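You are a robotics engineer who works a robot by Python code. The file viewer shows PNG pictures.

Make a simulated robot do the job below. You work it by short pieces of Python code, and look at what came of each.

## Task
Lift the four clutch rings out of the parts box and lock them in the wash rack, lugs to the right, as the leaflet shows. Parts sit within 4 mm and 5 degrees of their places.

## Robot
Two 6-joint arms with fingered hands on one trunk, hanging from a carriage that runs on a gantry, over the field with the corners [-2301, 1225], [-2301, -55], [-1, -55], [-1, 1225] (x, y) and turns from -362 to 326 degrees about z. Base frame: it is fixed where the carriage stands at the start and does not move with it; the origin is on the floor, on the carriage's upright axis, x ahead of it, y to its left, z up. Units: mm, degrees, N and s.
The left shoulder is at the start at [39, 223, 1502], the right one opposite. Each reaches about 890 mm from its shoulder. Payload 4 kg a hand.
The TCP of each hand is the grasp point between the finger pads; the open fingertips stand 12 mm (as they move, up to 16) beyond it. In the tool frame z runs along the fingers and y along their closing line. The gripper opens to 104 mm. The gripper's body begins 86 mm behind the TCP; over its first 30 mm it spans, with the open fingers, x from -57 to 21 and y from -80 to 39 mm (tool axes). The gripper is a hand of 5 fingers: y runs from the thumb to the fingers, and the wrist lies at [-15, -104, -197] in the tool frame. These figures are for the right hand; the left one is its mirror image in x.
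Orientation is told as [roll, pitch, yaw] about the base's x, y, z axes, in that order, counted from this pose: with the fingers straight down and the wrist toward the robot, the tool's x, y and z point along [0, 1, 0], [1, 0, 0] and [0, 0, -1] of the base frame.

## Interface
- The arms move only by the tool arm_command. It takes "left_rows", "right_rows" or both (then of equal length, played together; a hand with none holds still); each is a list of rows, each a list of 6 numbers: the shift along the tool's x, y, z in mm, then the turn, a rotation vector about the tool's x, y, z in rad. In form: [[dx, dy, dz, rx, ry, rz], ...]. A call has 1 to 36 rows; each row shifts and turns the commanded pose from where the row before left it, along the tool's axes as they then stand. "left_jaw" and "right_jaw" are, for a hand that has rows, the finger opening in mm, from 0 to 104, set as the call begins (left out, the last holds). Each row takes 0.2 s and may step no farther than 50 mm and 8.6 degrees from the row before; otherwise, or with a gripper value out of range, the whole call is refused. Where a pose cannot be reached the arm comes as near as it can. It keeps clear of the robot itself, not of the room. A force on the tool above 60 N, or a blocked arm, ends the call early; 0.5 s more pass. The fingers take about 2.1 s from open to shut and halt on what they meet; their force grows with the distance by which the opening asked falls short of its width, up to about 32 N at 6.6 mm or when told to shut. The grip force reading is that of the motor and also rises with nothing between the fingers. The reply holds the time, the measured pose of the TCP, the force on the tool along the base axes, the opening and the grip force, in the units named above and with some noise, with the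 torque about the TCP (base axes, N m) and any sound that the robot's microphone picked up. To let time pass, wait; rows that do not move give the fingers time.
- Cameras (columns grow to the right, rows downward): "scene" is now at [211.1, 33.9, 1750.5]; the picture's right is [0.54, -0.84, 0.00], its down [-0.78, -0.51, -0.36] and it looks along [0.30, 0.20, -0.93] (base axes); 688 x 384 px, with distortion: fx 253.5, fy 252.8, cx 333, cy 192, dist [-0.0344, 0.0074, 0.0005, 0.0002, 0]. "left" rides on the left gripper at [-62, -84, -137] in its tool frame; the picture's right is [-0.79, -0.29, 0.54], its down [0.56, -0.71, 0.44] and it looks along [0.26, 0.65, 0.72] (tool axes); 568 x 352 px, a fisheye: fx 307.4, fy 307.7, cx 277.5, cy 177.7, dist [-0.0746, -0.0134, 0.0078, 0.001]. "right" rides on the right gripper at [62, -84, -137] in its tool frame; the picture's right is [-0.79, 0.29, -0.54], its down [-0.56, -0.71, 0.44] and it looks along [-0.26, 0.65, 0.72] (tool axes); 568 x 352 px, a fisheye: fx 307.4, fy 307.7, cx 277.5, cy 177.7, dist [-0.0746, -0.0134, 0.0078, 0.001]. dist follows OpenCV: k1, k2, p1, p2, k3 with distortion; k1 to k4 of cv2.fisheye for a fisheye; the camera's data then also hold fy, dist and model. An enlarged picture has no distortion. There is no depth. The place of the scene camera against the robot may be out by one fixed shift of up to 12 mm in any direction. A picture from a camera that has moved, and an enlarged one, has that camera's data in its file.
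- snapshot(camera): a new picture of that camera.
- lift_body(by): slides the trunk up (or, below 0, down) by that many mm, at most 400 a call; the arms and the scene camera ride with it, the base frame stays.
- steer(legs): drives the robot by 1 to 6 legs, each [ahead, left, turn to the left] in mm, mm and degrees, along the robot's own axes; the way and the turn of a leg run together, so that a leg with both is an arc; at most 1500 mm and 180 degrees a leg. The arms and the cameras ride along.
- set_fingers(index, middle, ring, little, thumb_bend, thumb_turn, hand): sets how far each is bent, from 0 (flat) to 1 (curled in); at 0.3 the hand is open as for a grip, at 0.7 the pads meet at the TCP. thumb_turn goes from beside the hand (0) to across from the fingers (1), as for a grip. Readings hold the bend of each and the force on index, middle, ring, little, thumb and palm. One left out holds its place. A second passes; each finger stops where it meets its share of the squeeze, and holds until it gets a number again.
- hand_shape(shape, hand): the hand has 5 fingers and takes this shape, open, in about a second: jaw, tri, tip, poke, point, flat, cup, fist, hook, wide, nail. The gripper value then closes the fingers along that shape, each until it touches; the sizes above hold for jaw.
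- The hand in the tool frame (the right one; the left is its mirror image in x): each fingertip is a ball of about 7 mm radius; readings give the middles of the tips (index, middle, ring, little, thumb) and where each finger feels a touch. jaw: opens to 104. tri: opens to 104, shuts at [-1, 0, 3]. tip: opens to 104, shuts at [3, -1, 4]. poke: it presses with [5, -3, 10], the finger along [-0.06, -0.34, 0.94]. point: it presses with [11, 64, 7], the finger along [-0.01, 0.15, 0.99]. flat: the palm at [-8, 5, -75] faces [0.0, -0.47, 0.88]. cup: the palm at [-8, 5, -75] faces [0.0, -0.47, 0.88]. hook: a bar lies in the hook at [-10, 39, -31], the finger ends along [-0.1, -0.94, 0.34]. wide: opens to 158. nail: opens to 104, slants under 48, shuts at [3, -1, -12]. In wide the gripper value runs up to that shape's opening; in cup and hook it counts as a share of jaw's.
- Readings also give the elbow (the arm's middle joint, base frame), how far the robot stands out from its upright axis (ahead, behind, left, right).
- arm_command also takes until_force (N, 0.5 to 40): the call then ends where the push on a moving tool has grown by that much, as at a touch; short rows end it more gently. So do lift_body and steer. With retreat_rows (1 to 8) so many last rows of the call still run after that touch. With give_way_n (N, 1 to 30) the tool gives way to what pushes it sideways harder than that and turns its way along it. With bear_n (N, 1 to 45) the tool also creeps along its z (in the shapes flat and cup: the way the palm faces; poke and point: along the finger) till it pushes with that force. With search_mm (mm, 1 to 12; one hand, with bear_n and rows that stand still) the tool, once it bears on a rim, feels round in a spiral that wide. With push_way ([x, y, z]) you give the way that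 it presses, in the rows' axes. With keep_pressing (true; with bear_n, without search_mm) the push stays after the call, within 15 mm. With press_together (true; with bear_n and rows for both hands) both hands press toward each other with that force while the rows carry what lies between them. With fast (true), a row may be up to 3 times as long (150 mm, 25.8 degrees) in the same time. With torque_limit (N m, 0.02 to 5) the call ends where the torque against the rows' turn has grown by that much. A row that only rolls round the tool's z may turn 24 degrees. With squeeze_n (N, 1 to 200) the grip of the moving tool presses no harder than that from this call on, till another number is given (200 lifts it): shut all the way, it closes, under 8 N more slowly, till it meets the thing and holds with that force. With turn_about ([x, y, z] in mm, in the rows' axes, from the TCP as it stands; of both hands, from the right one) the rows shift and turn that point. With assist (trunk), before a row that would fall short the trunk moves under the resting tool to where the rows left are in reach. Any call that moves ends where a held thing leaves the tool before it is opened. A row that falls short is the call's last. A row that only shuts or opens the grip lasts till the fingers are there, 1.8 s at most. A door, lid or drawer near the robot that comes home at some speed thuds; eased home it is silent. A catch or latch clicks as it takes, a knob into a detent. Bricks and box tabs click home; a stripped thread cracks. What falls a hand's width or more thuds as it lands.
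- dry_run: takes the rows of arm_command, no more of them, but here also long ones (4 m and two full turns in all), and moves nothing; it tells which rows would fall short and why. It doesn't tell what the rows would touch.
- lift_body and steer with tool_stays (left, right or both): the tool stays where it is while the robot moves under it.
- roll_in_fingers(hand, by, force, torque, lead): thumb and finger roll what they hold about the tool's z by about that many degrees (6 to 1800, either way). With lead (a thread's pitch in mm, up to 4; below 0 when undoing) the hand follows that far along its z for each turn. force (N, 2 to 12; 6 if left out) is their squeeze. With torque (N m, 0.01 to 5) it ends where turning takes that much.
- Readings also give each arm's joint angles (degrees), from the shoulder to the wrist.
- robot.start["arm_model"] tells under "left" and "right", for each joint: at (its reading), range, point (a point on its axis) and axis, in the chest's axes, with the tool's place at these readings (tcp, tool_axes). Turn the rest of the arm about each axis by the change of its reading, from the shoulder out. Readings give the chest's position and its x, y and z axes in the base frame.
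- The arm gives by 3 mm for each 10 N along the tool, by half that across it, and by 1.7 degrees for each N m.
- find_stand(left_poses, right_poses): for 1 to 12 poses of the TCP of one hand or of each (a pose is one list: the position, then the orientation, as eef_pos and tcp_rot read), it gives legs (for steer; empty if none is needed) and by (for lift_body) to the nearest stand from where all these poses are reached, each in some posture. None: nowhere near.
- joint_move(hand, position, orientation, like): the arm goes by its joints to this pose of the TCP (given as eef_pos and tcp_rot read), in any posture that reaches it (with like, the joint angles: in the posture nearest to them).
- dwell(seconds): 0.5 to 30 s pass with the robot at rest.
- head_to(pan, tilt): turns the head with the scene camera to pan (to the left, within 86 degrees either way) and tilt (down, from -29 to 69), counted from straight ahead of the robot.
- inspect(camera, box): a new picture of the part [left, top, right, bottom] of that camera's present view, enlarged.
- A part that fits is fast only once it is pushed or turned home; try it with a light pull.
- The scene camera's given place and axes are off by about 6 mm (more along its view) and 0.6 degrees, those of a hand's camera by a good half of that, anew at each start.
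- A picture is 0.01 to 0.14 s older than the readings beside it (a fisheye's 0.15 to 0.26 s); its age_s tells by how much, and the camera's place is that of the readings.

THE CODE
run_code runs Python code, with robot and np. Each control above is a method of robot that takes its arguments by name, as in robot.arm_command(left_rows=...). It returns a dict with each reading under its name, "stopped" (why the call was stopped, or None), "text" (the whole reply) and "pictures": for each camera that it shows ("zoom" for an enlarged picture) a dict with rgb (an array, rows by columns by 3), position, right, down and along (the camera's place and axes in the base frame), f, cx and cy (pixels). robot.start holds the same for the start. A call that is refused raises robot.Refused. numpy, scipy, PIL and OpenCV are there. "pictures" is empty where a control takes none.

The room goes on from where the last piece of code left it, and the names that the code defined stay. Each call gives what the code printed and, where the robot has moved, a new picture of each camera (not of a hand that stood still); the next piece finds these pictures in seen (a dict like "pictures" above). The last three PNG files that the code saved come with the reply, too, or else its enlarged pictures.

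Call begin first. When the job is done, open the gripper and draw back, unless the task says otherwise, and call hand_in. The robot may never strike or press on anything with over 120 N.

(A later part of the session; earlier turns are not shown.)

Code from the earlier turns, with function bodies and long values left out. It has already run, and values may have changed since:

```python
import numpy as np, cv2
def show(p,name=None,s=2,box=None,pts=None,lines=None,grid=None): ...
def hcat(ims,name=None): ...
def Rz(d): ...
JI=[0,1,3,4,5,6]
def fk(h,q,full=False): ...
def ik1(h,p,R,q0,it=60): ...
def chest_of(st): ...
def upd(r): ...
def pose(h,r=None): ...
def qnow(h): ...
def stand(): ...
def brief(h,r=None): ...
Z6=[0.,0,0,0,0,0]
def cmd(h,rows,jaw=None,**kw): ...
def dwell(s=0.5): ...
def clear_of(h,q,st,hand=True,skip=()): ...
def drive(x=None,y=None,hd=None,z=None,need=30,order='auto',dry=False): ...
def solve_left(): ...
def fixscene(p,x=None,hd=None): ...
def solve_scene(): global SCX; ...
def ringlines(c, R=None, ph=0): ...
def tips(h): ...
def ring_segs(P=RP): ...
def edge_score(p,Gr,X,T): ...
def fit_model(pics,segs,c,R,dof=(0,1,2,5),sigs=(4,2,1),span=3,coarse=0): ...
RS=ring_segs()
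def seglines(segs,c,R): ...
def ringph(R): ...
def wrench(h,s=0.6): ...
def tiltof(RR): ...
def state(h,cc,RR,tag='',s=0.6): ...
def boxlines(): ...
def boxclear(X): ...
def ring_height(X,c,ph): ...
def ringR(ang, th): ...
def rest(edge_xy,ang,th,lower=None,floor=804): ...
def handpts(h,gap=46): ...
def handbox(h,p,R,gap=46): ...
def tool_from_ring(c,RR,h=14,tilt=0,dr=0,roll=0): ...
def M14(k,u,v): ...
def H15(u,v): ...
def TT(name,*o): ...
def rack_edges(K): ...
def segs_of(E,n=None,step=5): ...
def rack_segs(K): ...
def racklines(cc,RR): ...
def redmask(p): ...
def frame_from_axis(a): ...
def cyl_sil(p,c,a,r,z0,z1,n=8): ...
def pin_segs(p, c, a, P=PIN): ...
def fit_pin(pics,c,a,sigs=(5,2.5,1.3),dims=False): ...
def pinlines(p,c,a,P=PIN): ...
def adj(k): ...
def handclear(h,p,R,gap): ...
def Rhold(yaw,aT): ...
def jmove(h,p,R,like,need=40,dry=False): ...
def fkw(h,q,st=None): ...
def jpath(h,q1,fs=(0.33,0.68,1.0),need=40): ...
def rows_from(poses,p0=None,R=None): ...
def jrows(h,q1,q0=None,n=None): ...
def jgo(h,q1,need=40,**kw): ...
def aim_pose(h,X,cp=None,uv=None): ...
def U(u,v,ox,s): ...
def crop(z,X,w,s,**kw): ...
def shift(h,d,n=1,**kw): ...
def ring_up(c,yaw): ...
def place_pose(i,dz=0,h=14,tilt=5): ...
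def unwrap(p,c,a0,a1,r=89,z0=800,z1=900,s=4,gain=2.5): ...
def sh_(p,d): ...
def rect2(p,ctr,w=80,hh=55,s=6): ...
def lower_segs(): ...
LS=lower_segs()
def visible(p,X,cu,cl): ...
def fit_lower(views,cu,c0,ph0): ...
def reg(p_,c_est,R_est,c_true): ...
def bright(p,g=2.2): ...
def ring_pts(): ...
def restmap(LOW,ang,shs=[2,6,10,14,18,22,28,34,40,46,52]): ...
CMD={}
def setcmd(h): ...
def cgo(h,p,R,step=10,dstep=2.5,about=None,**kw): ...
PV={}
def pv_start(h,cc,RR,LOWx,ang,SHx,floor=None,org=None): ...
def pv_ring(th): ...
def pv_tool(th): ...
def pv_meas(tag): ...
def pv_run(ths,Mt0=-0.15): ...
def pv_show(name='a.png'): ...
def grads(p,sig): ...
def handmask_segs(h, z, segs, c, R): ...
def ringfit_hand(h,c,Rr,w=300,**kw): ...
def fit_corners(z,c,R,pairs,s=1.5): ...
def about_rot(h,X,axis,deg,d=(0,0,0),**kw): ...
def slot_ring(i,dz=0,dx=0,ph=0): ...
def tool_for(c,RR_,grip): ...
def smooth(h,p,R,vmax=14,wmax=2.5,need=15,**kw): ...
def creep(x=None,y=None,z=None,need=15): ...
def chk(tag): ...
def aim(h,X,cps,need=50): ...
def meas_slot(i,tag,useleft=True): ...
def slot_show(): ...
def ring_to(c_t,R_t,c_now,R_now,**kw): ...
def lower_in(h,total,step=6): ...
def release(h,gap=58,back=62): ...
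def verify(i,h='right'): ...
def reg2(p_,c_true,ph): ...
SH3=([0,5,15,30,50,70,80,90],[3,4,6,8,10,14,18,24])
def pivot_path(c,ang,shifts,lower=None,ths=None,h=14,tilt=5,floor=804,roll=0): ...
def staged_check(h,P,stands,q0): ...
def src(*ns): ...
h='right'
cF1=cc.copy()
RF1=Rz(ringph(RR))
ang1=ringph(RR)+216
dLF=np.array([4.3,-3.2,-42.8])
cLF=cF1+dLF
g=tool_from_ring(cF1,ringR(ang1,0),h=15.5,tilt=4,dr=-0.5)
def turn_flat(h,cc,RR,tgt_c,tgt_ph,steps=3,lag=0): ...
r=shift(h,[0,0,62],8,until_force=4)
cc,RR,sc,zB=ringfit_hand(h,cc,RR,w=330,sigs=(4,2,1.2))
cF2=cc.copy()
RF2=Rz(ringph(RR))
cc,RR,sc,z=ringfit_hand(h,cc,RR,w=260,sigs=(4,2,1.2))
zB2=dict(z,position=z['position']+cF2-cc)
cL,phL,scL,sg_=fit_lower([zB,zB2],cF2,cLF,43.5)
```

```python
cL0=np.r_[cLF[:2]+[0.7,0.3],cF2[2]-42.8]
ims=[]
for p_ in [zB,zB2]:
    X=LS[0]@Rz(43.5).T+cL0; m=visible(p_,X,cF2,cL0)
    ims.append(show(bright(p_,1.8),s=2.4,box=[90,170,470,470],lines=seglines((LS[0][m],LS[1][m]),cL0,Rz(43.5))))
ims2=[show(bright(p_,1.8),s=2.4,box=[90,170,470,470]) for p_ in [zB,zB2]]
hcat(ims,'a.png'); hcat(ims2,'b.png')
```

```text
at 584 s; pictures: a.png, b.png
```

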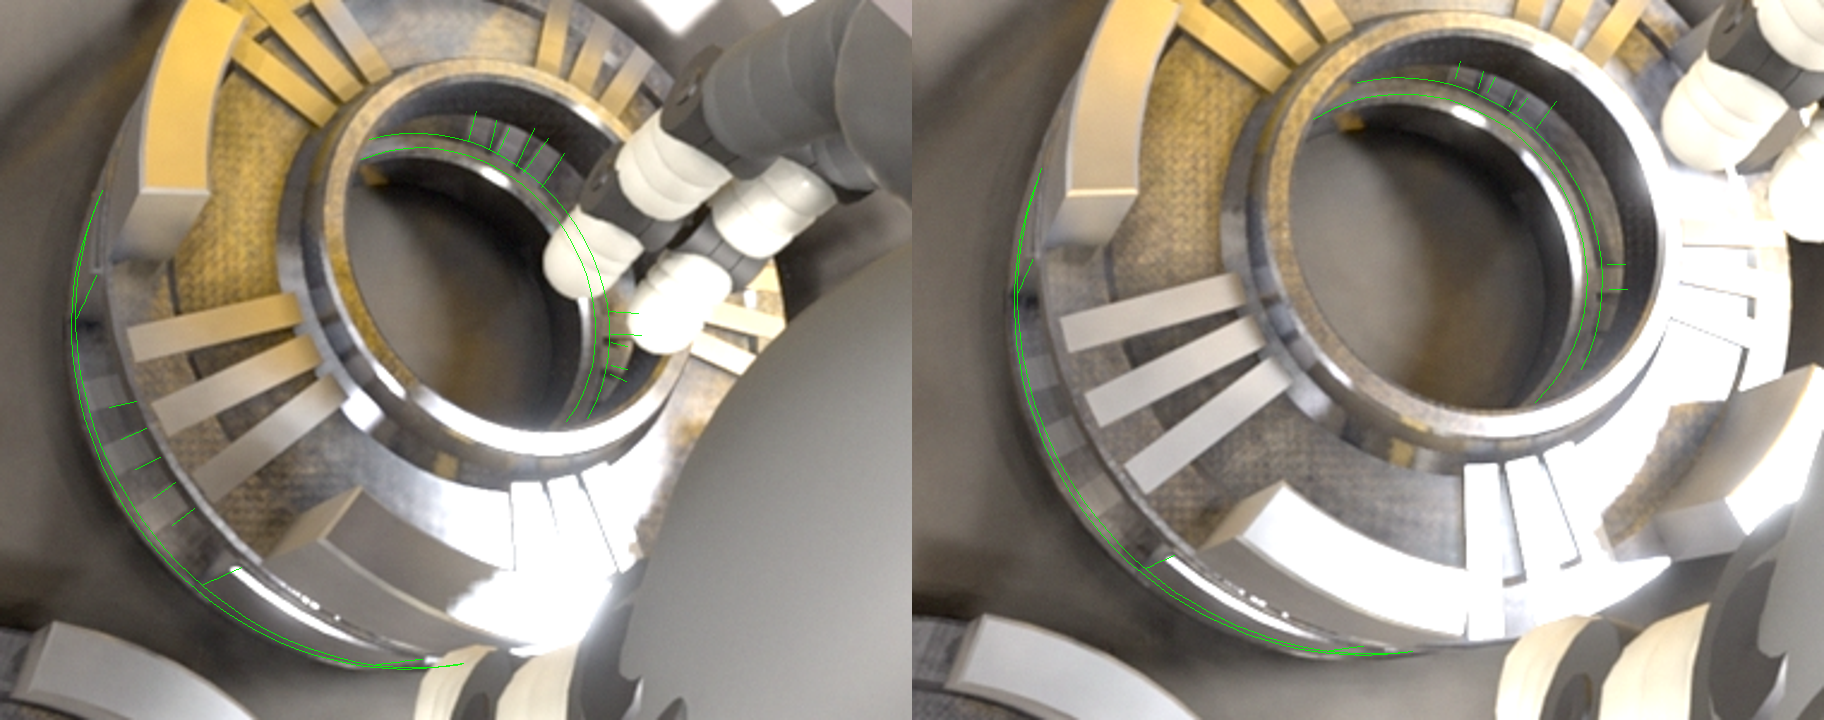

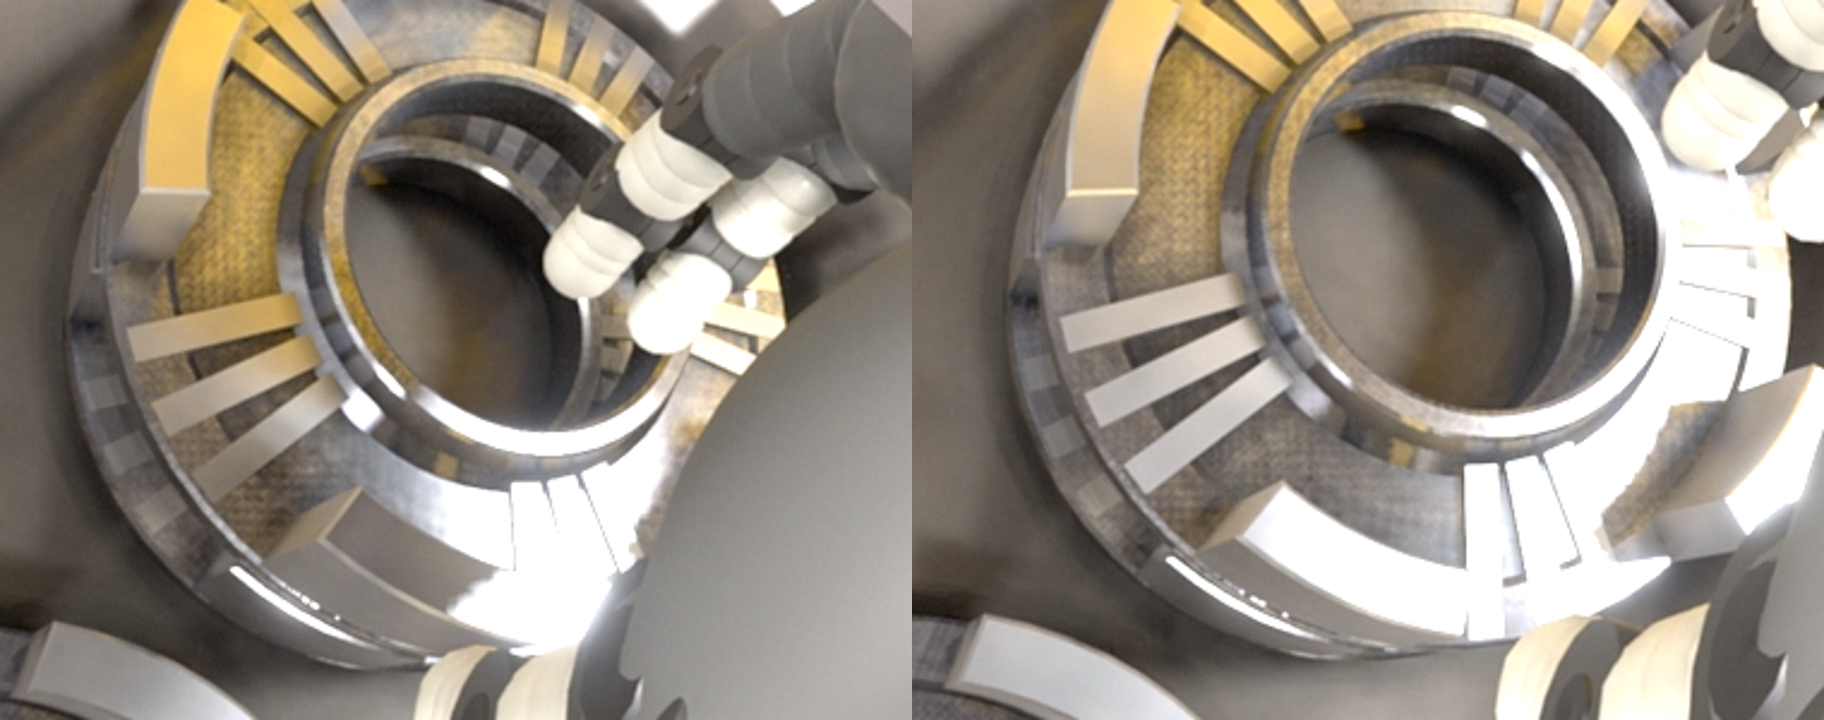

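```python
LOWF=(np.array([668.5,76.2,805.8]),44.0); angF=-28.0
restmap(LOWF,angF,shs=[2,4,6,8,10,12,14,18,22,28,34])
ths=[0,5,10,15,22,30,45,60,70,80,90]
P=pivot_path(LOWF[0],angF,SH3,LOWF,ths=ths,h=14,tilt=6)
print([round(handbox('right',p,R,40),1) for p,R in P], handbox('right',*P[0],54))
for base in [(-3,50,69),(-3,40,70),(-3,60,68)]:
    zs=[1340,1380,1420,1420,1450,1480,1500,1500,1500,1500,1500]
    print(base); staged_check('right',[(P[0][0]+[0,0,100],P[0][1])]+P,[base+(z,) for z in [1340]+zs],[-12,77,0,63,113,-85,-114])
```

```text
0.5 2:z848(81,33)b15 4:z848(79,32)b13 6:z848(77,31)b11 8:z848(76,30)b10 10:z848(74,30)b8 12:z848(72,29)b6 14:z848(61,48)b4 18:z848(-6,86)b1 22:z848(-6,88)b-3 28:z848(-5,79)b-8 34:z848(-6,82)b-13
6 2:z848(81,33)b19 4:z848(79,32)b17 6:z848(78,31)b15 8:z848(76,30)b13 10:z848(74,30)b12 12:z848(72,29)b10 14:z847(63,46)b8 18:z840(-6,84)b3 22:z841(-6,80)b-0 28:z841(-5,82)b-5 34:z842(-6,80)b-11
15 2:z847(82,33)b26 4:z847(80,32)b26 6:z847(78,31)b24 8:z847(76,30)b22 10:z847(75,30)b20 12:z847(73,30)b19 14:z846(66,40)b17 18:z839(52,57)b12 22:z829(-6,84)b7 28:z830(-5,80)b2 34:z832(-6,83)b-3
22 2:z846(82,33)b25 4:z846(80,33)b26 6:z846(78,32)b27 8:z846(77,31)b28 10:z846(75,30)b28 12:z847(73,30)b27 14:z846(69,35)b26 18:z841(52,57)b21 22:z832(50,59)b16 28:z821(-6,88)b9 34:z824(49,0)b4
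30 2:z845(82,33)b23 4:z845(81,33)b24 6:z846(79,32)b24 8:z846(77,31)b25 10:z846(75,30)b26 12:z846(74,30)b27 14:z846(71,30)b28 18:z840(57,52)b29 22:z834(51,58)b26 28:z824(51,59)b22 34:z822(46,0)b16
40 2:z843(81,34)b18 4:z845(82,33)b19 6:z845(80,32)b20 8:z845(78,31)b21 10:z845(76,30)b22 12:z845(74,30)b23 14:z846(73,29)b24 18:z841(70,34)b25 22:z836(67,38)b26 28:z829(68,37)b28 34:z822(67,39)b27
50 2:z841(82,33)b13 4:z844(82,33)b14 6:z844(81,33)b15 8:z844(79,32)b16 10:z845(77,31)b17 12:z845(75,30)b18 14:z845(73,30)b19 18:z843(72,29)b20 22:z840(72,29)b22 28:z834(71,33)b24 34:z829(68,37)b26
60 2:z837(82,33)b7 4:z840(81,33)b9 6:z844(82,33)b10 8:z844(80,32)b11 10:z844(78,31)b12 12:z845(76,30)b13 14:z845(74,30)b14 18:z843(69,35)b16 22:z840(74,30)b17 28:z837(71,33)b19 34:z834(70,34)b22
70 2:z832(83,33)b2 4:z836(82,33)b3 6:z841(82,34)b5 8:z844(81,33)b6 10:z844(79,32)b7 12:z844(77,31)b8 14:z845(75,30)b9 18:z844(71,32)b11 22:z842(71,33)b13 28:z840(70,34)b15 34:z837(72,33)b18
80 2:z817(89,0)b-5 4:z823(82,33)b-3 6:z832(82,33)b-1 8:z844(82,33)b2 10:z844(80,32)b3 12:z844(78,31)b4 14:z845(76,30)b5 18:z845(72,29)b7 22:z844(72,29)b9 28:z843(71,32)b11 34:z841(72,33)b14
90 2:z806(89,0)b-19 4:z817(87,0)b-16 6:z817(85,0)b-15 8:z817(83,0)b-14 10:z844(81,33)b-1 12:z844(79,32)b-0 14:z845(77,31)b1 18:z845(73,30)b3 22:z845(73,30)b5 28:z845(72,29)b7 34:z844(73,33)b10
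[np.float64(6.8), np.float64(12.1), np.float64(18.4), np.float64(27.1), np.float64(37.1), np.float64(55.9), np.float64(83.4), np.float64(78.8), np.float64(71.7), np.float64(59.8), np.float64(43.8)] 3.2036064419141894
(-3, 50, 69)
(-3, 50, 69, 1340) e 0.0 [ -26.   89.    0.   64.  130.  -80. -120.] mm 34 sv 13 cl 115
(-3, 50, 69, 1340) e 0.0 [   4.   63.    0.   48.   92.  -92. -123.] mm 23 sv 27 cl 40
(-3, 50, 69, 1380) e 0.0 [   1.   61.    0.   53.   89.  -86. -121.] mm 29 sv 32 cl 56
(-3, 50, 69, 1420) e 0.0 [  -1.   58.    0.   56.   83.  -81. -118.] mm 34 sv 37 cl 72
(-3, 50, 69, 1420) e 0.0 [ -11.   62.    0.   68.   84.  -74. -109.] mm 41 sv 43 cl 86
(-3, 50, 69, 1450) e 0.0 [ -15.   60.    0.   75.   74.  -69. -100.] mm 46 sv 50 cl 87
(-3, 50, 69, 1480) e 0.0 [-17.  56.   0.  81.  60. -68. -91.] mm 47 sv 59 cl 86
(-3, 50, 69, 1500) e 0.0 [-19.  47.   0.  91.  33. -75. -78.] mm 40 sv 69 cl 72
(-3, 50, 69, 1500) e 0.0 [-16.  34.   0.  96.   5. -85. -76.] mm 30 sv 81 cl 65
(-3, 50, 69, 1500) e 0.0 [-13.  25.   0.  93. -14. -87. -77.] mm 28 sv 93 cl 72
(-3, 50, 69, 1500) e 0.0 [-11.  17.   0.  88. -32. -86. -76.] mm 29 sv 100 cl 85
(-3, 50, 69, 1500) e 0.0 [ -9.  11.   0.  80. -48. -84. -71.] mm 31 sv 98 cl 57
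(-3, 40, 70)
(-3, 40, 70, 1340) e 0.0 [ -30.   91.    0.   64.  135.  -78. -122.] mm 29 sv 10 cl 115
(-3, 40, 70, 1340) e 0.0 [   3.   63.    0.   49.   94.  -92. -123.] mm 23 sv 27 cl 40
(-3, 40, 70, 1380) e 0.0 [  -0.   61.    0.   53.   90.  -85. -120.] mm 30 sv 32 cl 56
(-3, 40, 70, 1420) e 0.0 [  -2.   58.    0.   56.   84.  -80. -117.] mm 35 sv 37 cl 72
(-3, 40, 70, 1420) e 0.0 [ -12.   63.    0.   68.   85.  -73. -108.] mm 42 sv 43 cl 86
(-3, 40, 70, 1450) e 0.0 [ -16.   61.    0.   75.   75.  -69. -100.] mm 46 sv 50 cl 86
(-3, 40, 70, 1480) e 0.0 [-17.  56.   0.  81.  60. -68. -90.] mm 47 sv 59 cl 84
(-3, 40, 70, 1500) e 0.0 [-19.  47.   0.  91.  33. -75. -77.] mm 40 sv 69 cl 71
(-3, 40, 70, 1500) e 0.0 [-16.  34.   0.  95.   5. -85. -75.] mm 30 sv 81 cl 63
(-3, 40, 70, 1500) e 0.0 [-13.  25.   0.  93. -14. -88. -76.] mm 27 sv 93 cl 70
(-3, 40, 70, 1500) e 0.0 [-11.  17.   0.  88. -32. -87. -75.] mm 28 sv 100 cl 83
(-3, 40, 70, 1500) e 0.0 [ -9.  11.   0.  79. -47. -85. -71.] mm 30 sv 99 cl 58
(-3, 60, 68)
(-3, 60, 68, 1340) e 0.0 [ -23.   87.    0.   64.  126.  -82. -119.] mm 33 sv 15 cl 115
(-3, 60, 68, 1340) e 0.0 [   6.   62.    0.   48.   91.  -93. -124.] mm 22 sv 27 cl 40
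(-3, 60, 68, 1380) e 0.0 [   2.   60.    0.   52.   88.  -87. -121.] mm 28 sv 32 cl 56
(-3, 60, 68, 1420) e 0.0 [  -1.   58.    0.   55.   82.  -81. -119.] mm 34 sv 37 cl 72
(-3, 60, 68, 1420) e 0.0 [ -10.   62.    0.   68.   83.  -75. -110.] mm 40 sv 44 cl 86
(-3, 60, 68, 1450) e 0.0 [ -14.   60.    0.   75.   74.  -70. -101.] mm 45 sv 51 cl 89
(-3, 60, 68, 1480) e 0.0 [-17.  56.   0.  81.  59. -69. -92.] mm 46 sv 59 cl 88
(-3, 60, 68, 1500) e 0.0 [-19.  47.   0.  92.  32. -75. -79.] mm 40 sv 69 cl 74
(-3, 60, 68, 1500) e 0.0 [-16.  34.   0.  96.   5. -85. -76.] mm 30 sv 81 cl 67
(-3, 60, 68, 1500) e 0.0 [-14.  24.   0.  94. -15. -87. -78.] mm 28 sv 93 cl 74
(-3, 60, 68, 1500) e 0.0 [-12.  16.   0.  89. -32. -86. -77.] mm 29 sv 100 cl 87
(-3, 60, 68, 1500) e 0.0 [-10.  11.   0.  81. -48. -84. -72.] mm 31 sv 98 cl 56
at 584 s; pictures: none, as the robot has not moved
```

```python
for tl in [4,6,8,10]:
    p,R=tool_from_ring(cF2,ringR(ringph(RF2),0),h=14+(tl-6)*0.35,tilt=tl,dr=-0.5)
    for gp in [54,38]:
        S,rr=handpts('right',gp); X=S@R.T+p; d=boxclear(X)-rr; print(tl,gp,d[:8].round(1))
STF=(-3,55,68.5)
gF=tool_from_ring(cF2,ringR(ringph(RF2),0),h=14.5,tilt=7,dr=-0.5)
c,C=chest_of(STF+(1340,)); qF,e=ik1('right',C.T@(gF[0]-c),C.T@gF[1],np.array([4,63,0,48,92,-92,-123.]),80); print(qF,e)
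s0=np.array(stand()); q0=qnow('right'); print(s0,q0)
for z in [1600]:
    s=s0.copy(); s[3]=z; s1=np.r_[STF,z]
    print('drive first',[round(clear_of('right',q0,s+(s1-s)*f)) for f in np.linspace(0,1,9)],[round(clear_of('right',q0+(qF-q0)*f,s1)) for f in np.linspace(0,1,13)])
    print('jgo first',[round(clear_of('right',q0+(qF-q0)*f,s)) for f in np.linspace(0,1,13)],[round(clear_of('right',qF,s+(s1-s)*f)) for f in np.linspace(0,1,9)])
print('left',[round(clear_of('left',qnow('left'),STF+(z,))) for z in [1600,1500,1400,1340]])
for f in np.linspace(0,1,9):
    q=q0+(qF-q0)*f; pp,RR_,pts,axs=fk(h,q,True); J=np.c_[np.cross(axs[JI],pp-pts[JI]),200*axs[JI]]; print(round(np.linalg.svd(J,compute_uv=False)[-1]),end=' ')
```

```text
4 54 [ 9.1  4.3  6.7  7.7 17.  27.8 28.6 41.1]
4 38 [16.1  8.5  9.5  9.7 17.  27.8 28.6 41.1]
6 54 [ 9.5  5.3  8.2  9.8 20.1 31.  31.3 44. ]
6 38 [16.4  9.5 11.  11.8 20.1 31.  31.3 44. ]
8 54 [ 9.8  6.4  9.9 12.1 23.1 34.2 33.9 46.9]
8 38 [16.7 10.5 12.6 14.1 23.1 34.2 33.9 46.9]
10 54 [10.2  7.6 11.5 14.6 26.1 37.3 36.6 49.8]
10 38 [17.  11.6 14.2 16.4 26.1 37.3 36.6 49.8]
[   1.64   63.46    0.     52.13   93.59  -90.74 -121.72] 0.013091066885203256
[ -60.6   249.8    35.05 1500.4 ] [ -5.9  37.2   0.   92.3  17.7 -58.7  37.7]
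drive first [145, 137, 136, 136, 138, 140, 144, 148, 153] [153, 147, 128, 114, 107, 104, 105, 110, 119, 131, 146, 165, 185]
jgo first [145, 140, 125, 109, 83, 59, 39, 22, 8, -3, -9, -12, -10] [-10, 10, 32, 55, 80, 106, 132, 160, 185]
left [505, 426, 344, 299]
94 87 78 68 59 50 43 36 30
at 584 s; pictures: none, as the robot has not moved
```

```python
s=stand(); drive(s[0],s[1],s[2],1600)
drive(*STF,1600)
cmd(h,[Z6]*2,jaw=54)
jgo('right',qF)
drive(*STF,1470); dwell(0.6)
print(pose(h)[0],gF[0])
cc,RR,sc,z=ringfit_hand(h,cF2,RF2,w=260,sigs=(5,2.5,1.2),coarse=4); print(cc,ringph(RR),tiltof(RR),sc)
show(bright(z,1.3),s=1.3,lines=seglines(RS,cc,RR)+list(boxlines())).save('a.png')
```

```text
drive clearance 59
stand [ -60.    251.2    35.05 1599.9 ]
drive clearance 15
Traceback (most recent call last):
  File "code104", line 2, in <module>
    drive(*STF,1600)
    ~~~~~^^^^^^^^^^^
RuntimeError: drive not clear
at 586 s; pictures: scene, right, left
```

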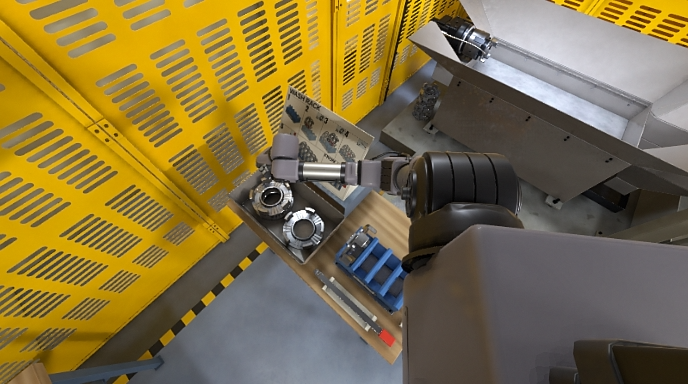

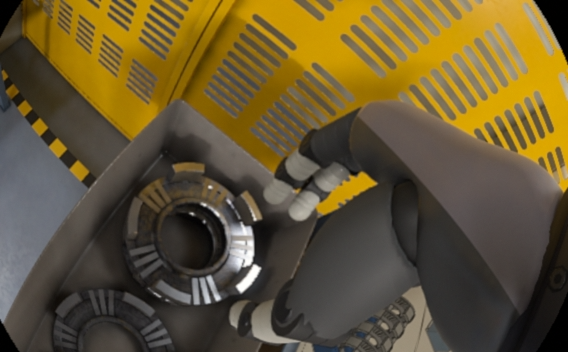

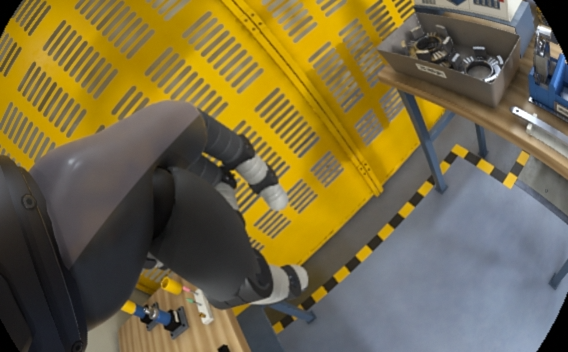

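```python
s=stand()
drive(s[0],s[1],68.5,1600)
drive(*STF,1600)
cmd(h,[Z6]*2,jaw=54)
jgo('right',qF)
drive(*STF,1470); dwell(0.6)
print(pose(h)[0],gF[0])
cc,RR,sc,z=ringfit_hand(h,cF2,RF2,w=260,sigs=(5,2.5,1.2),coarse=4); print(cc,ringph(RR),tiltof(RR),sc)
show(bright(z,1.3),s=1.3,lines=seglines(RS,cc,RR)+list(boxlines())).save('a.png')
```

```text
drive clearance 145
stand [ -59.9   251.2    68.81 1599.9 ]
drive clearance 155
stand [  -1.7   54.1   68.8 1599.1]
jgo clear 104
right t=601 stop: None pos [ 728.7   47.7 1124.3] rot [ -0.3   7.1 152.8] F [ 0.1 -0.3  0.3] M [ 0.02 -0.01 -0.01] gap 54.2 grip 0.1 ff [0.  0.1 0.  0.  0.  0. ] q [   1.4   63.6    0.    52.4   93.9  -90.4 -121.8]
   > right joints allow a turn about the tool's z of: [50.0, -60.0]
drive clearance 55
stand [  -2.6   56.    68.8 1470.6]
[728.9  49.9 992.7] [727.62  45.11 863.07]
[672.77  74.25 848.01] -27.55320684500016 0.3803346082093673 1.0376623097560718
at 604 s; pictures: scene, right, left, a.png
```

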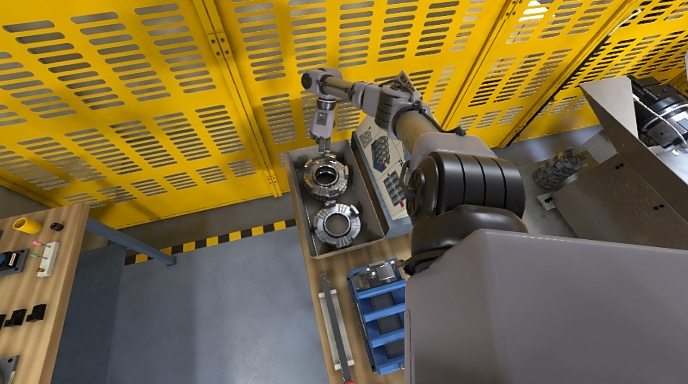

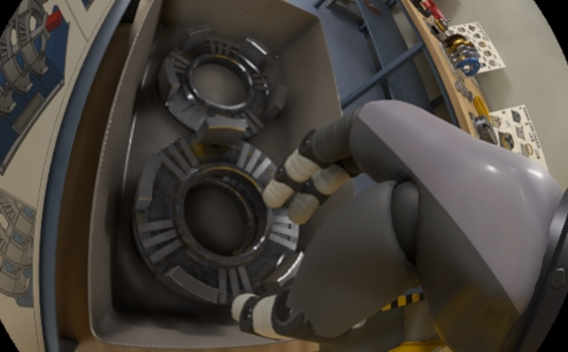

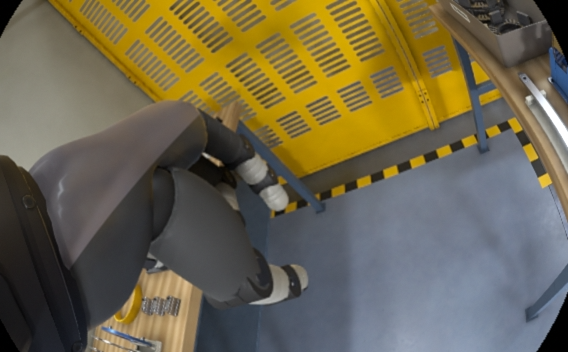

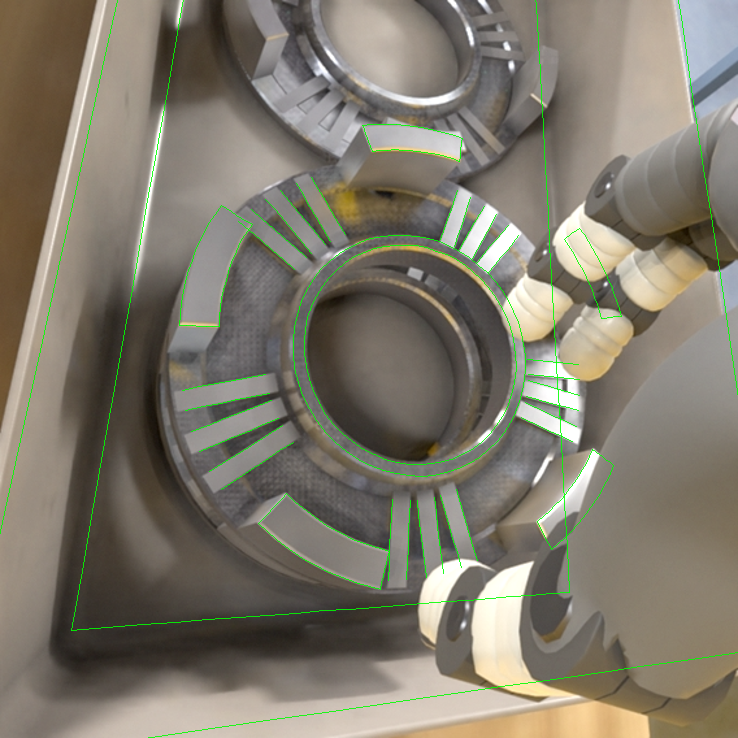

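```python
setcmd(h)
g=tool_from_ring(cc,ringR(ringph(RR),0),h=14.5,tilt=6,dr=-0.5)
cgo(h,np.r_[g[0][:2],CMD[h][0][2]],g[1])
creep(z=1402,need=-30); dwell(0.6)
cc,RR,sc,z=ringfit_hand(h,cc,RR,w=330,sigs=(4,2,1.2)); print(cc,ringph(RR),tiltof(RR),sc,pose(h)[0],qnow(h))
show(bright(z,1.3),s=1.3,lines=seglines(RS,cc,RR)+list(boxlines())).save('a.png')
```

```text
drive clearance -13
creep None [  -3.6   54.7   68.8 1401. ] 609.9
[670.43  74.57 847.64] -27.6284405466318 0.6154434486882726 1.0021795931437452 [729.7  43.6 925. ] [   4.4   62.8    0.    48.2   92.3  -92.6 -123.9]
at 610 s; pictures: scene, right, left, a.png
```

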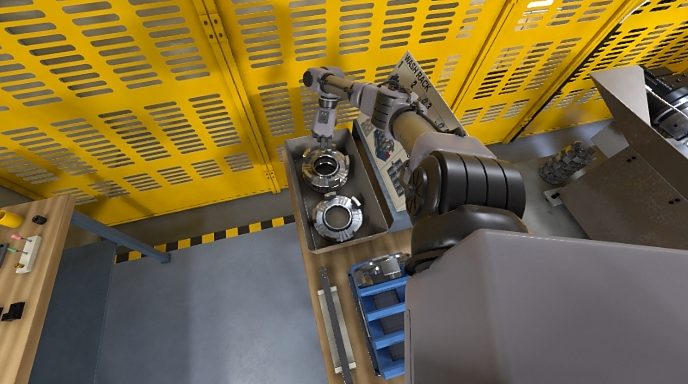

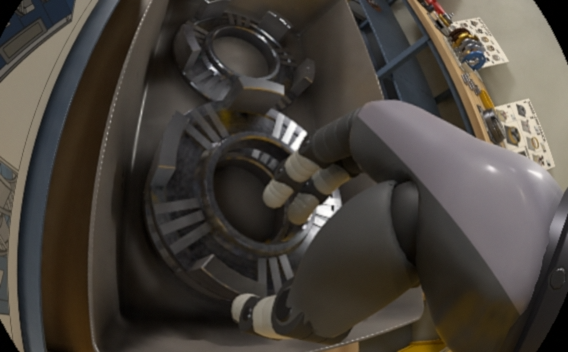

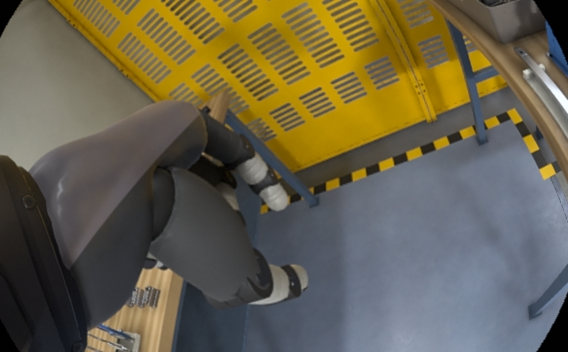

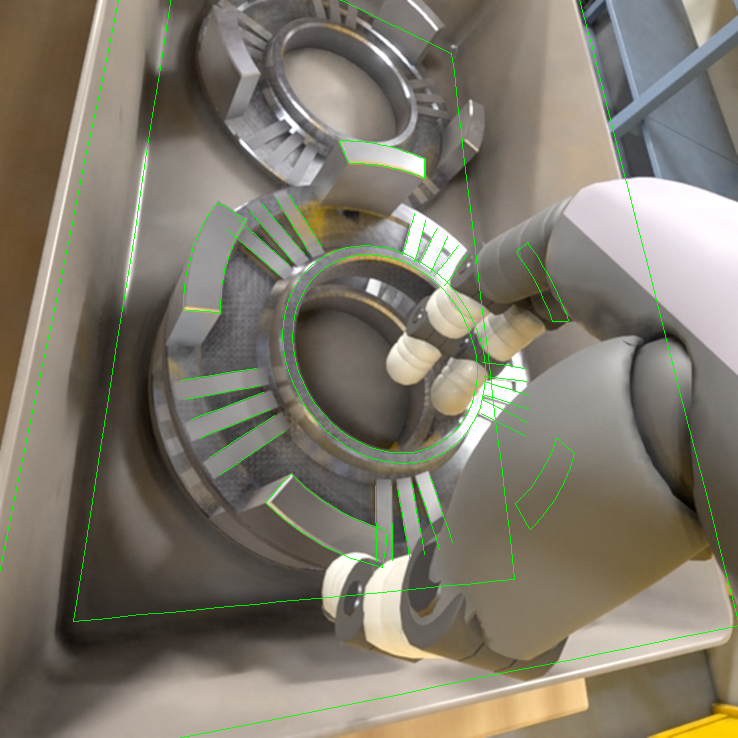

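```python
cF3=np.r_[cc[:2],848.2]; RF3=Rz(ringph(RR))
g=tool_from_ring(cF3,ringR(ringph(RF3),0),h=14.8,tilt=6,dr=-0.3)
setcmd(h); cgo(h,np.r_[g[0][:2],CMD[h][0][2]],g[1])
dz=g[0][2]+6-pose(h)[0][2]
r=upd(robot.lift_body(by=float(dz),until_force=4)); print(r['stopped']); brief(h); setcmd(h); print(stand(),g[0])
if not r['stopped']:
    r=cgo(h,g[0],g[1],step=3,until_force=4); print(r['stopped']); brief(h)
if not r['stopped']:
    cmd(h,[Z6]*6,jaw=0); brief(h)
    cc,RR,z=state(h,cF3,RF3,'grip')
    show(bright(z,1.3),s=1.3,lines=seglines(RS,cc,RR),pts=tips(h)).save('a.png')
```

```text
None
right t=615 stop: None pos [729.8  44.9 870. ] rot [  0.    6.  152.8] F [-0.1 -0.2  0.9] M [ 0.01 -0.02 -0.04] gap 54.2 grip 0.1 ff [0.  0.  0.1 0.  0.1 0.1] q [   4.4   62.8    0.    48.5   92.2  -92.9 -124. ]
(-2.0, 57.5, np.float64(68.80081936473522), 1344.6) [729.08  43.88 863.  ]
None
right t=616 stop: None pos [728.4  43.9 861.4] rot [  0.1   6.  152.2] F [-0.4  0.4 -1.3] M [ 0.02 -0.01 -0.03] gap 54.2 grip 0.0 ff [0.  0.  0.1 0.  0.  0.1] q [   5.2   61.9    0.    47.    91.2  -92.6 -124.8]
   > right joints allow a turn about the tool's z of: [50.0, -50.0]
right t=618 stop: None pos [729.4  42.  861.7] rot [  0.    6.  152.3] F [ 0.6 -0.7 -0.2] M [ 0.01  0.03 -0.05] gap 36.6 grip 31.8 ff [16.  14.2  0.   0.1 30.6  0.1] q [   5.1   61.9    0.    47.    91.2  -92.6 -124.6]
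   > right joints allow a turn about the tool's z of: [50.0, -50.0]
grip F [ 0.22 -0.61  0.03] Mt [-0.03  0.02  0.04] tcp [729.4  42.  861.7] rel -6.3 ring [672.24  73.55 847.49] tilt 0.4 s 0.95 tip heights [ 6.8  8.7 14.8] [16.  14.1 30.7] 36.6
at 619 s; pictures: scene, right, left, a.png
```

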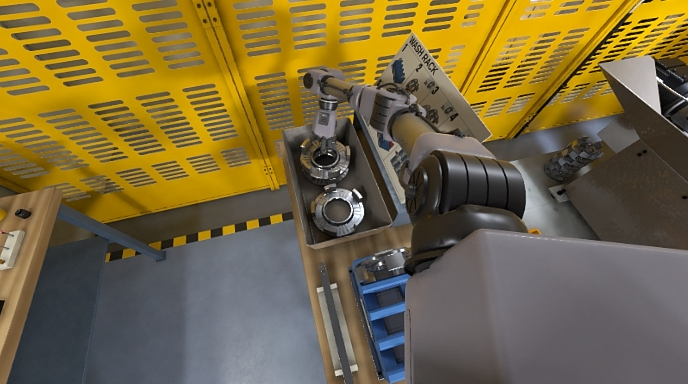

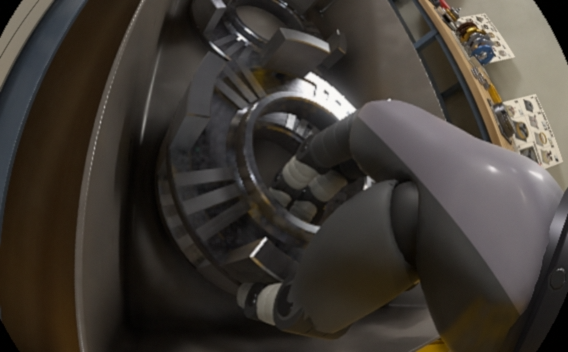

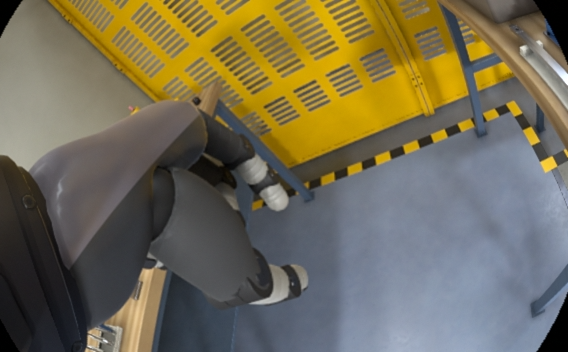

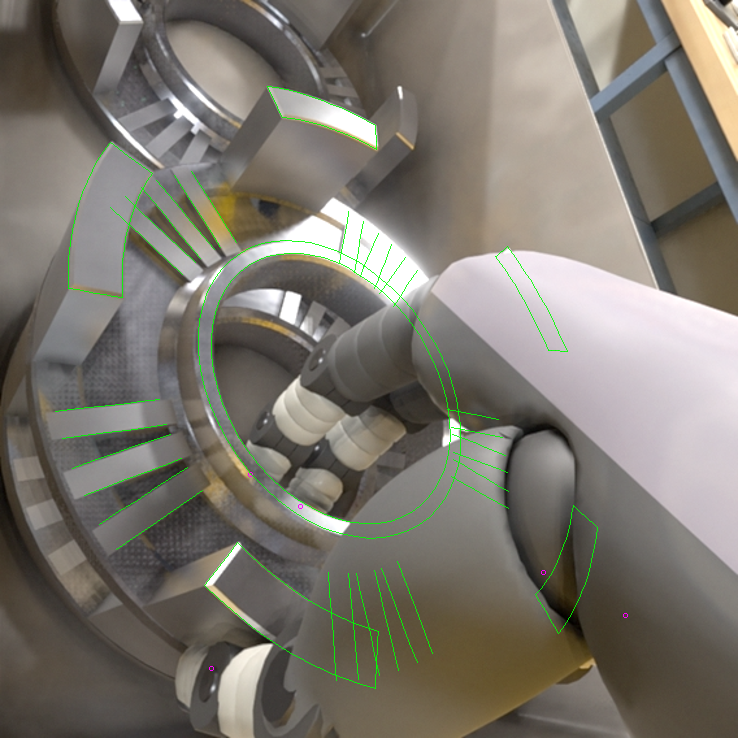

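```python
cg_=np.array([671.5,74.0,847.8]); LOWG=(np.array([670.9,74.5,805.0]),44.0)
setcmd(h); t,R=pose(h)
cc,RR,z=state(h,cc,RR,'pre')
off=cc-cg_; LOWG=(LOWG[0]+off*[1,1,1],44.0); print(off)
pv_start(h,cc,RR,LOWG,-27.8,SH3)
PV['dz']=4
ok=pv_run([1,3,6],Mt0=-0.2); print(ok,qnow(h)); pv_show()
```

```text
pre F [ 0.64 -1.03  0.13] Mt [0.   0.03 0.04] tcp [729.4  42.1 861.7] rel -6.3 ring [672.15  73.73 847.48] tilt 0.5 s 0.95 tip heights [ 6.9  8.7 14.9] [16.  14.1 30.7] 36.6
[ 0.65 -0.27 -0.32]
z0 0.2854982630874474 dph 0.27754608961490135
th 1 dz 4.0 F(u,t,z) [ -1.    0.7 -10.8] Mt [-0.04  0.03  0.07] tilt 0.5 rel -6.3 roll 0.4 tips [ 7.8  9.6 15.8] ff [15.9 14.2 28.2] gap 35.6 s 0.94
th 3 dz 1.9 F(u,t,z) [-0.4  0.  -9.5] Mt [-0.14  0.06  0.03] tilt 1.9 rel -6.7 roll 0.5 tips [ 7.4  9.3 15.9] ff [15.6 14.7 29.1] gap 35.0 s 0.94
th 6 dz 1.2 F(u,t,z) [ 0.3  0.1 -9.3] Mt [-0.21  0.    0.08] tilt 4.7 rel -7.0 roll 0.2 tips [ 7.3  9.2 16.1] ff [16.2 14.4 29. ] gap 35.1 s 0.93
True [ -10.    69.2    0.    62.3   99.8  -81.8 -116.3]
at 623 s; pictures: scene, right, a.png
```

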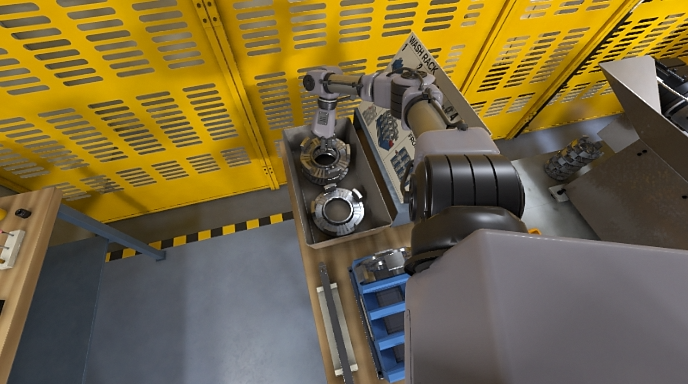

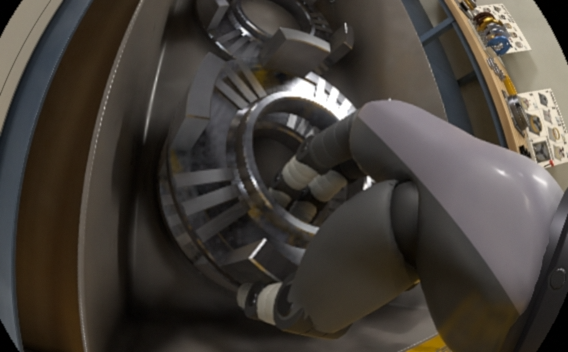

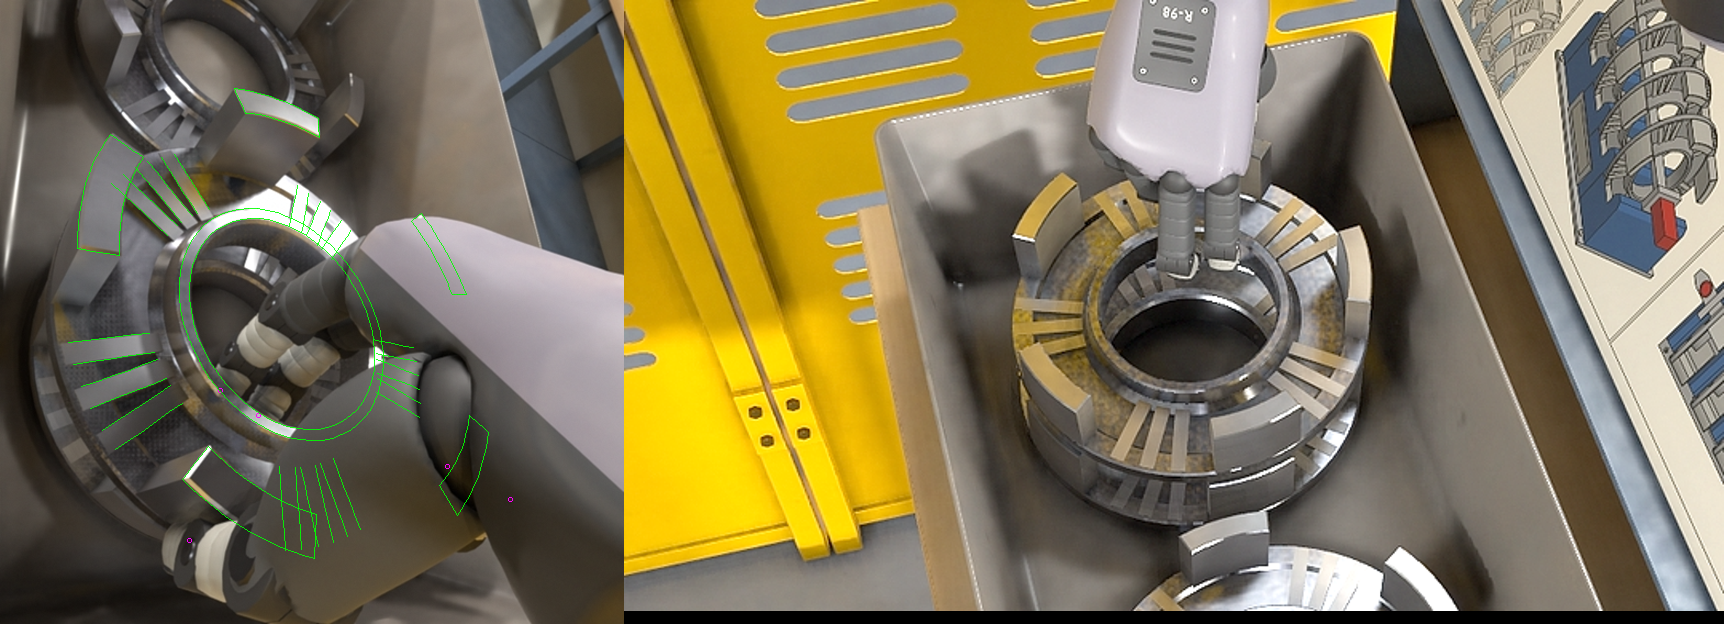

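```python
def trunk_stay(by):
    p0=pose(h)[0]
    r=upd(robot.lift_body(by=float(by),tool_stays=h)); print('trunk',r['stopped'],stand(),(pose(h)[0]-p0).round(1),qnow(h))
    return pv_meas('after trunk')
F,Mt,hts=trunk_stay(40)
```

```text
trunk None (-4.2, 55.2, np.float64(68.80081936473522), 1383.6) [ 0.2 -0.1  0. ] [  -0.4   61.     0.    53.3   88.9  -85.3 -121. ]
after trunk dz 1.3 F(u,t,z) [-0.5 -0.1 -9.8] Mt [-0.21  0.03  0.02] tilt 4.6 rel -7.1 roll 0.2 tips [ 7.5  9.5 16.4] ff [16.4 14.7 28.3] gap 35.1 s 0.94
at 625 s; pictures: scene, left, 1007_zoom.png
```

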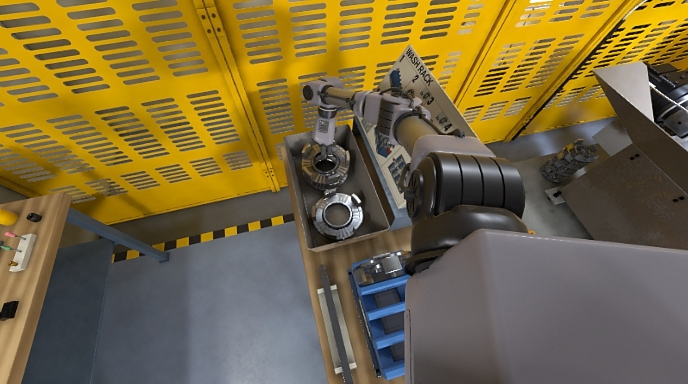

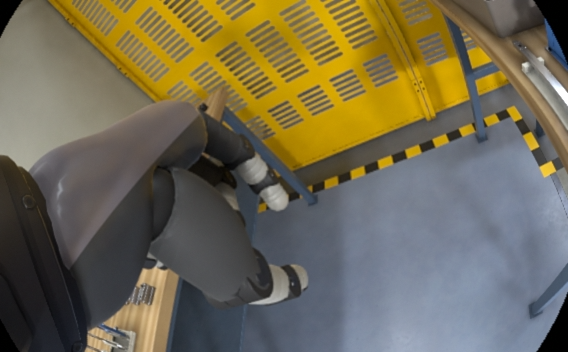

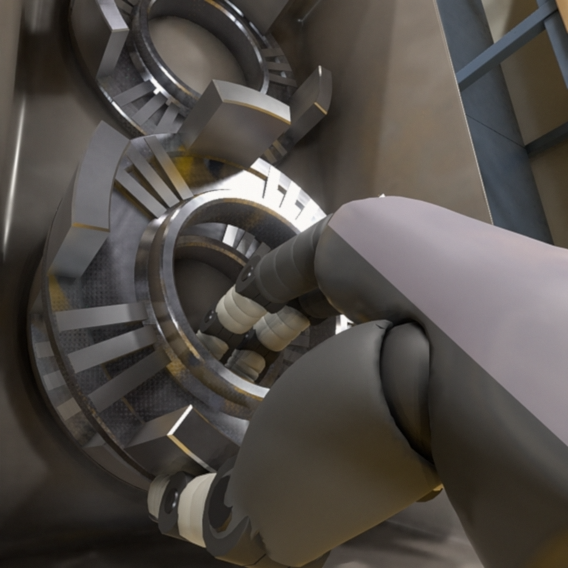

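```python
ok=pv_run([9,12],Mt0=-0.22)
if ok: trunk_stay(45); ok=pv_run([15,18,21],Mt0=-0.22)
if ok: trunk_stay(45); ok=pv_run([24,27,30],Mt0=-0.22)
print(ok,qnow(h)); pv_show()
```

```text
th 9 dz 1.3 F(u,t,z) [-1.   0.  -9.5] Mt [-0.25  0.   -0.01] tilt 8.2 rel -6.3 roll 0.2 tips [ 6.2  7.  14.3] ff [17.2 15.1 28.7] gap 34.7 s 0.99
th 12 dz 1.7 F(u,t,z) [-0.8  0.4 -9.3] Mt [-0.21 -0.02 -0.03] tilt 11.3 rel -6.0 roll -0.6 tips [ 6.   7.1 13.8] ff [17.8 14.8 29. ] gap 34.8 s 1.05
trunk None (-2.7, 54.3, np.float64(68.80081936473522), 1429.6) [ 0.1 -0.1  0. ] [  -2.4   57.6    0.    56.4   81.7  -79.3 -117.8]
after trunk dz 1.6 F(u,t,z) [ 0.3  0.6 -9. ] Mt [-0.25 -0.02 -0.  ] tilt 11.3 rel -6.1 roll -0.6 tips [ 6.3  7.4 14.3] ff [17.7 14.8 29.5] gap 34.8 s 1.06
th 15 dz 1.6 F(u,t,z) [-0.6 -0.2 -9.2] Mt [-0.27 -0.    0.  ] tilt 14.2 rel -6.1 roll -0.7 tips [ 6.2  7.3 14.2] ff [17.8 14.9 29.2] gap 34.8 s 1.06
th 18 dz 2.4 F(u,t,z) [ -1.   -0.1 -10. ] Mt [-0.2  -0.01  0.  ] tilt 17.4 rel -5.9 roll -0.8 tips [ 6.4  7.5 14.2] ff [18.1 15.3 28.4] gap 34.8 s 1.06
th 21 dz 2.2 F(u,t,z) [ -1.4   0.5 -10.4] Mt [-0.11 -0.04  0.1 ] tilt 21.2 rel -5.5 roll -0.9 tips [ 6.7  7.9 14.2] ff [18.7 15.9 27.9] gap 34.8 s 1.02
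trunk None (-4.8, 55.5, np.float64(68.80081936473522), 1472.1) [ 0.5 -0.1 -0.3] [  -9.9   55.9    0.    67.8   71.8  -71.  -106.4]
after trunk dz 1.1 F(u,t,z) [-0.5  0.7 -9.9] Mt [-0.16  0.01  0.02] tilt 21.0 rel -5.7 roll -0.9 tips [ 7.   8.2 14.7] ff [17.7 15.6 27.9] gap 34.8 s 1.02
th 24 dz 1.1 F(u,t,z) [ -2.3  -0.6 -10.3] Mt [-0.24  0.04 -0.06] tilt 23.6 rel -6.0 roll -1.3 tips [ 6.8  8.1 14.8] ff [18.2 16.9 27. ] gap 34.8 s 0.99
th 27 dz 1.5 F(u,t,z) [ -1.8   0.  -10.3] Mt [-0.27  0.01  0.02] tilt 26.5 rel -6.2 roll -0.5 tips [ 6.8  7.8 14.5] ff [18.7 16.6 27.6] gap 34.8 s 0.94
th 30 dz 2.4 F(u,t,z) [ -2.3   0.2 -11.2] Mt [-0.16  0.02 -0.02] tilt 29.9 rel -5.7 roll -0.1 tips [ 7.1  8.  14.4] ff [18.9 17.2 27. ] gap 34.8 s 0.92
True [-19.3  58.8   0.   82.4  62.8 -66.9 -91.1]
at 640 s; pictures: scene, right, left, a.png
```

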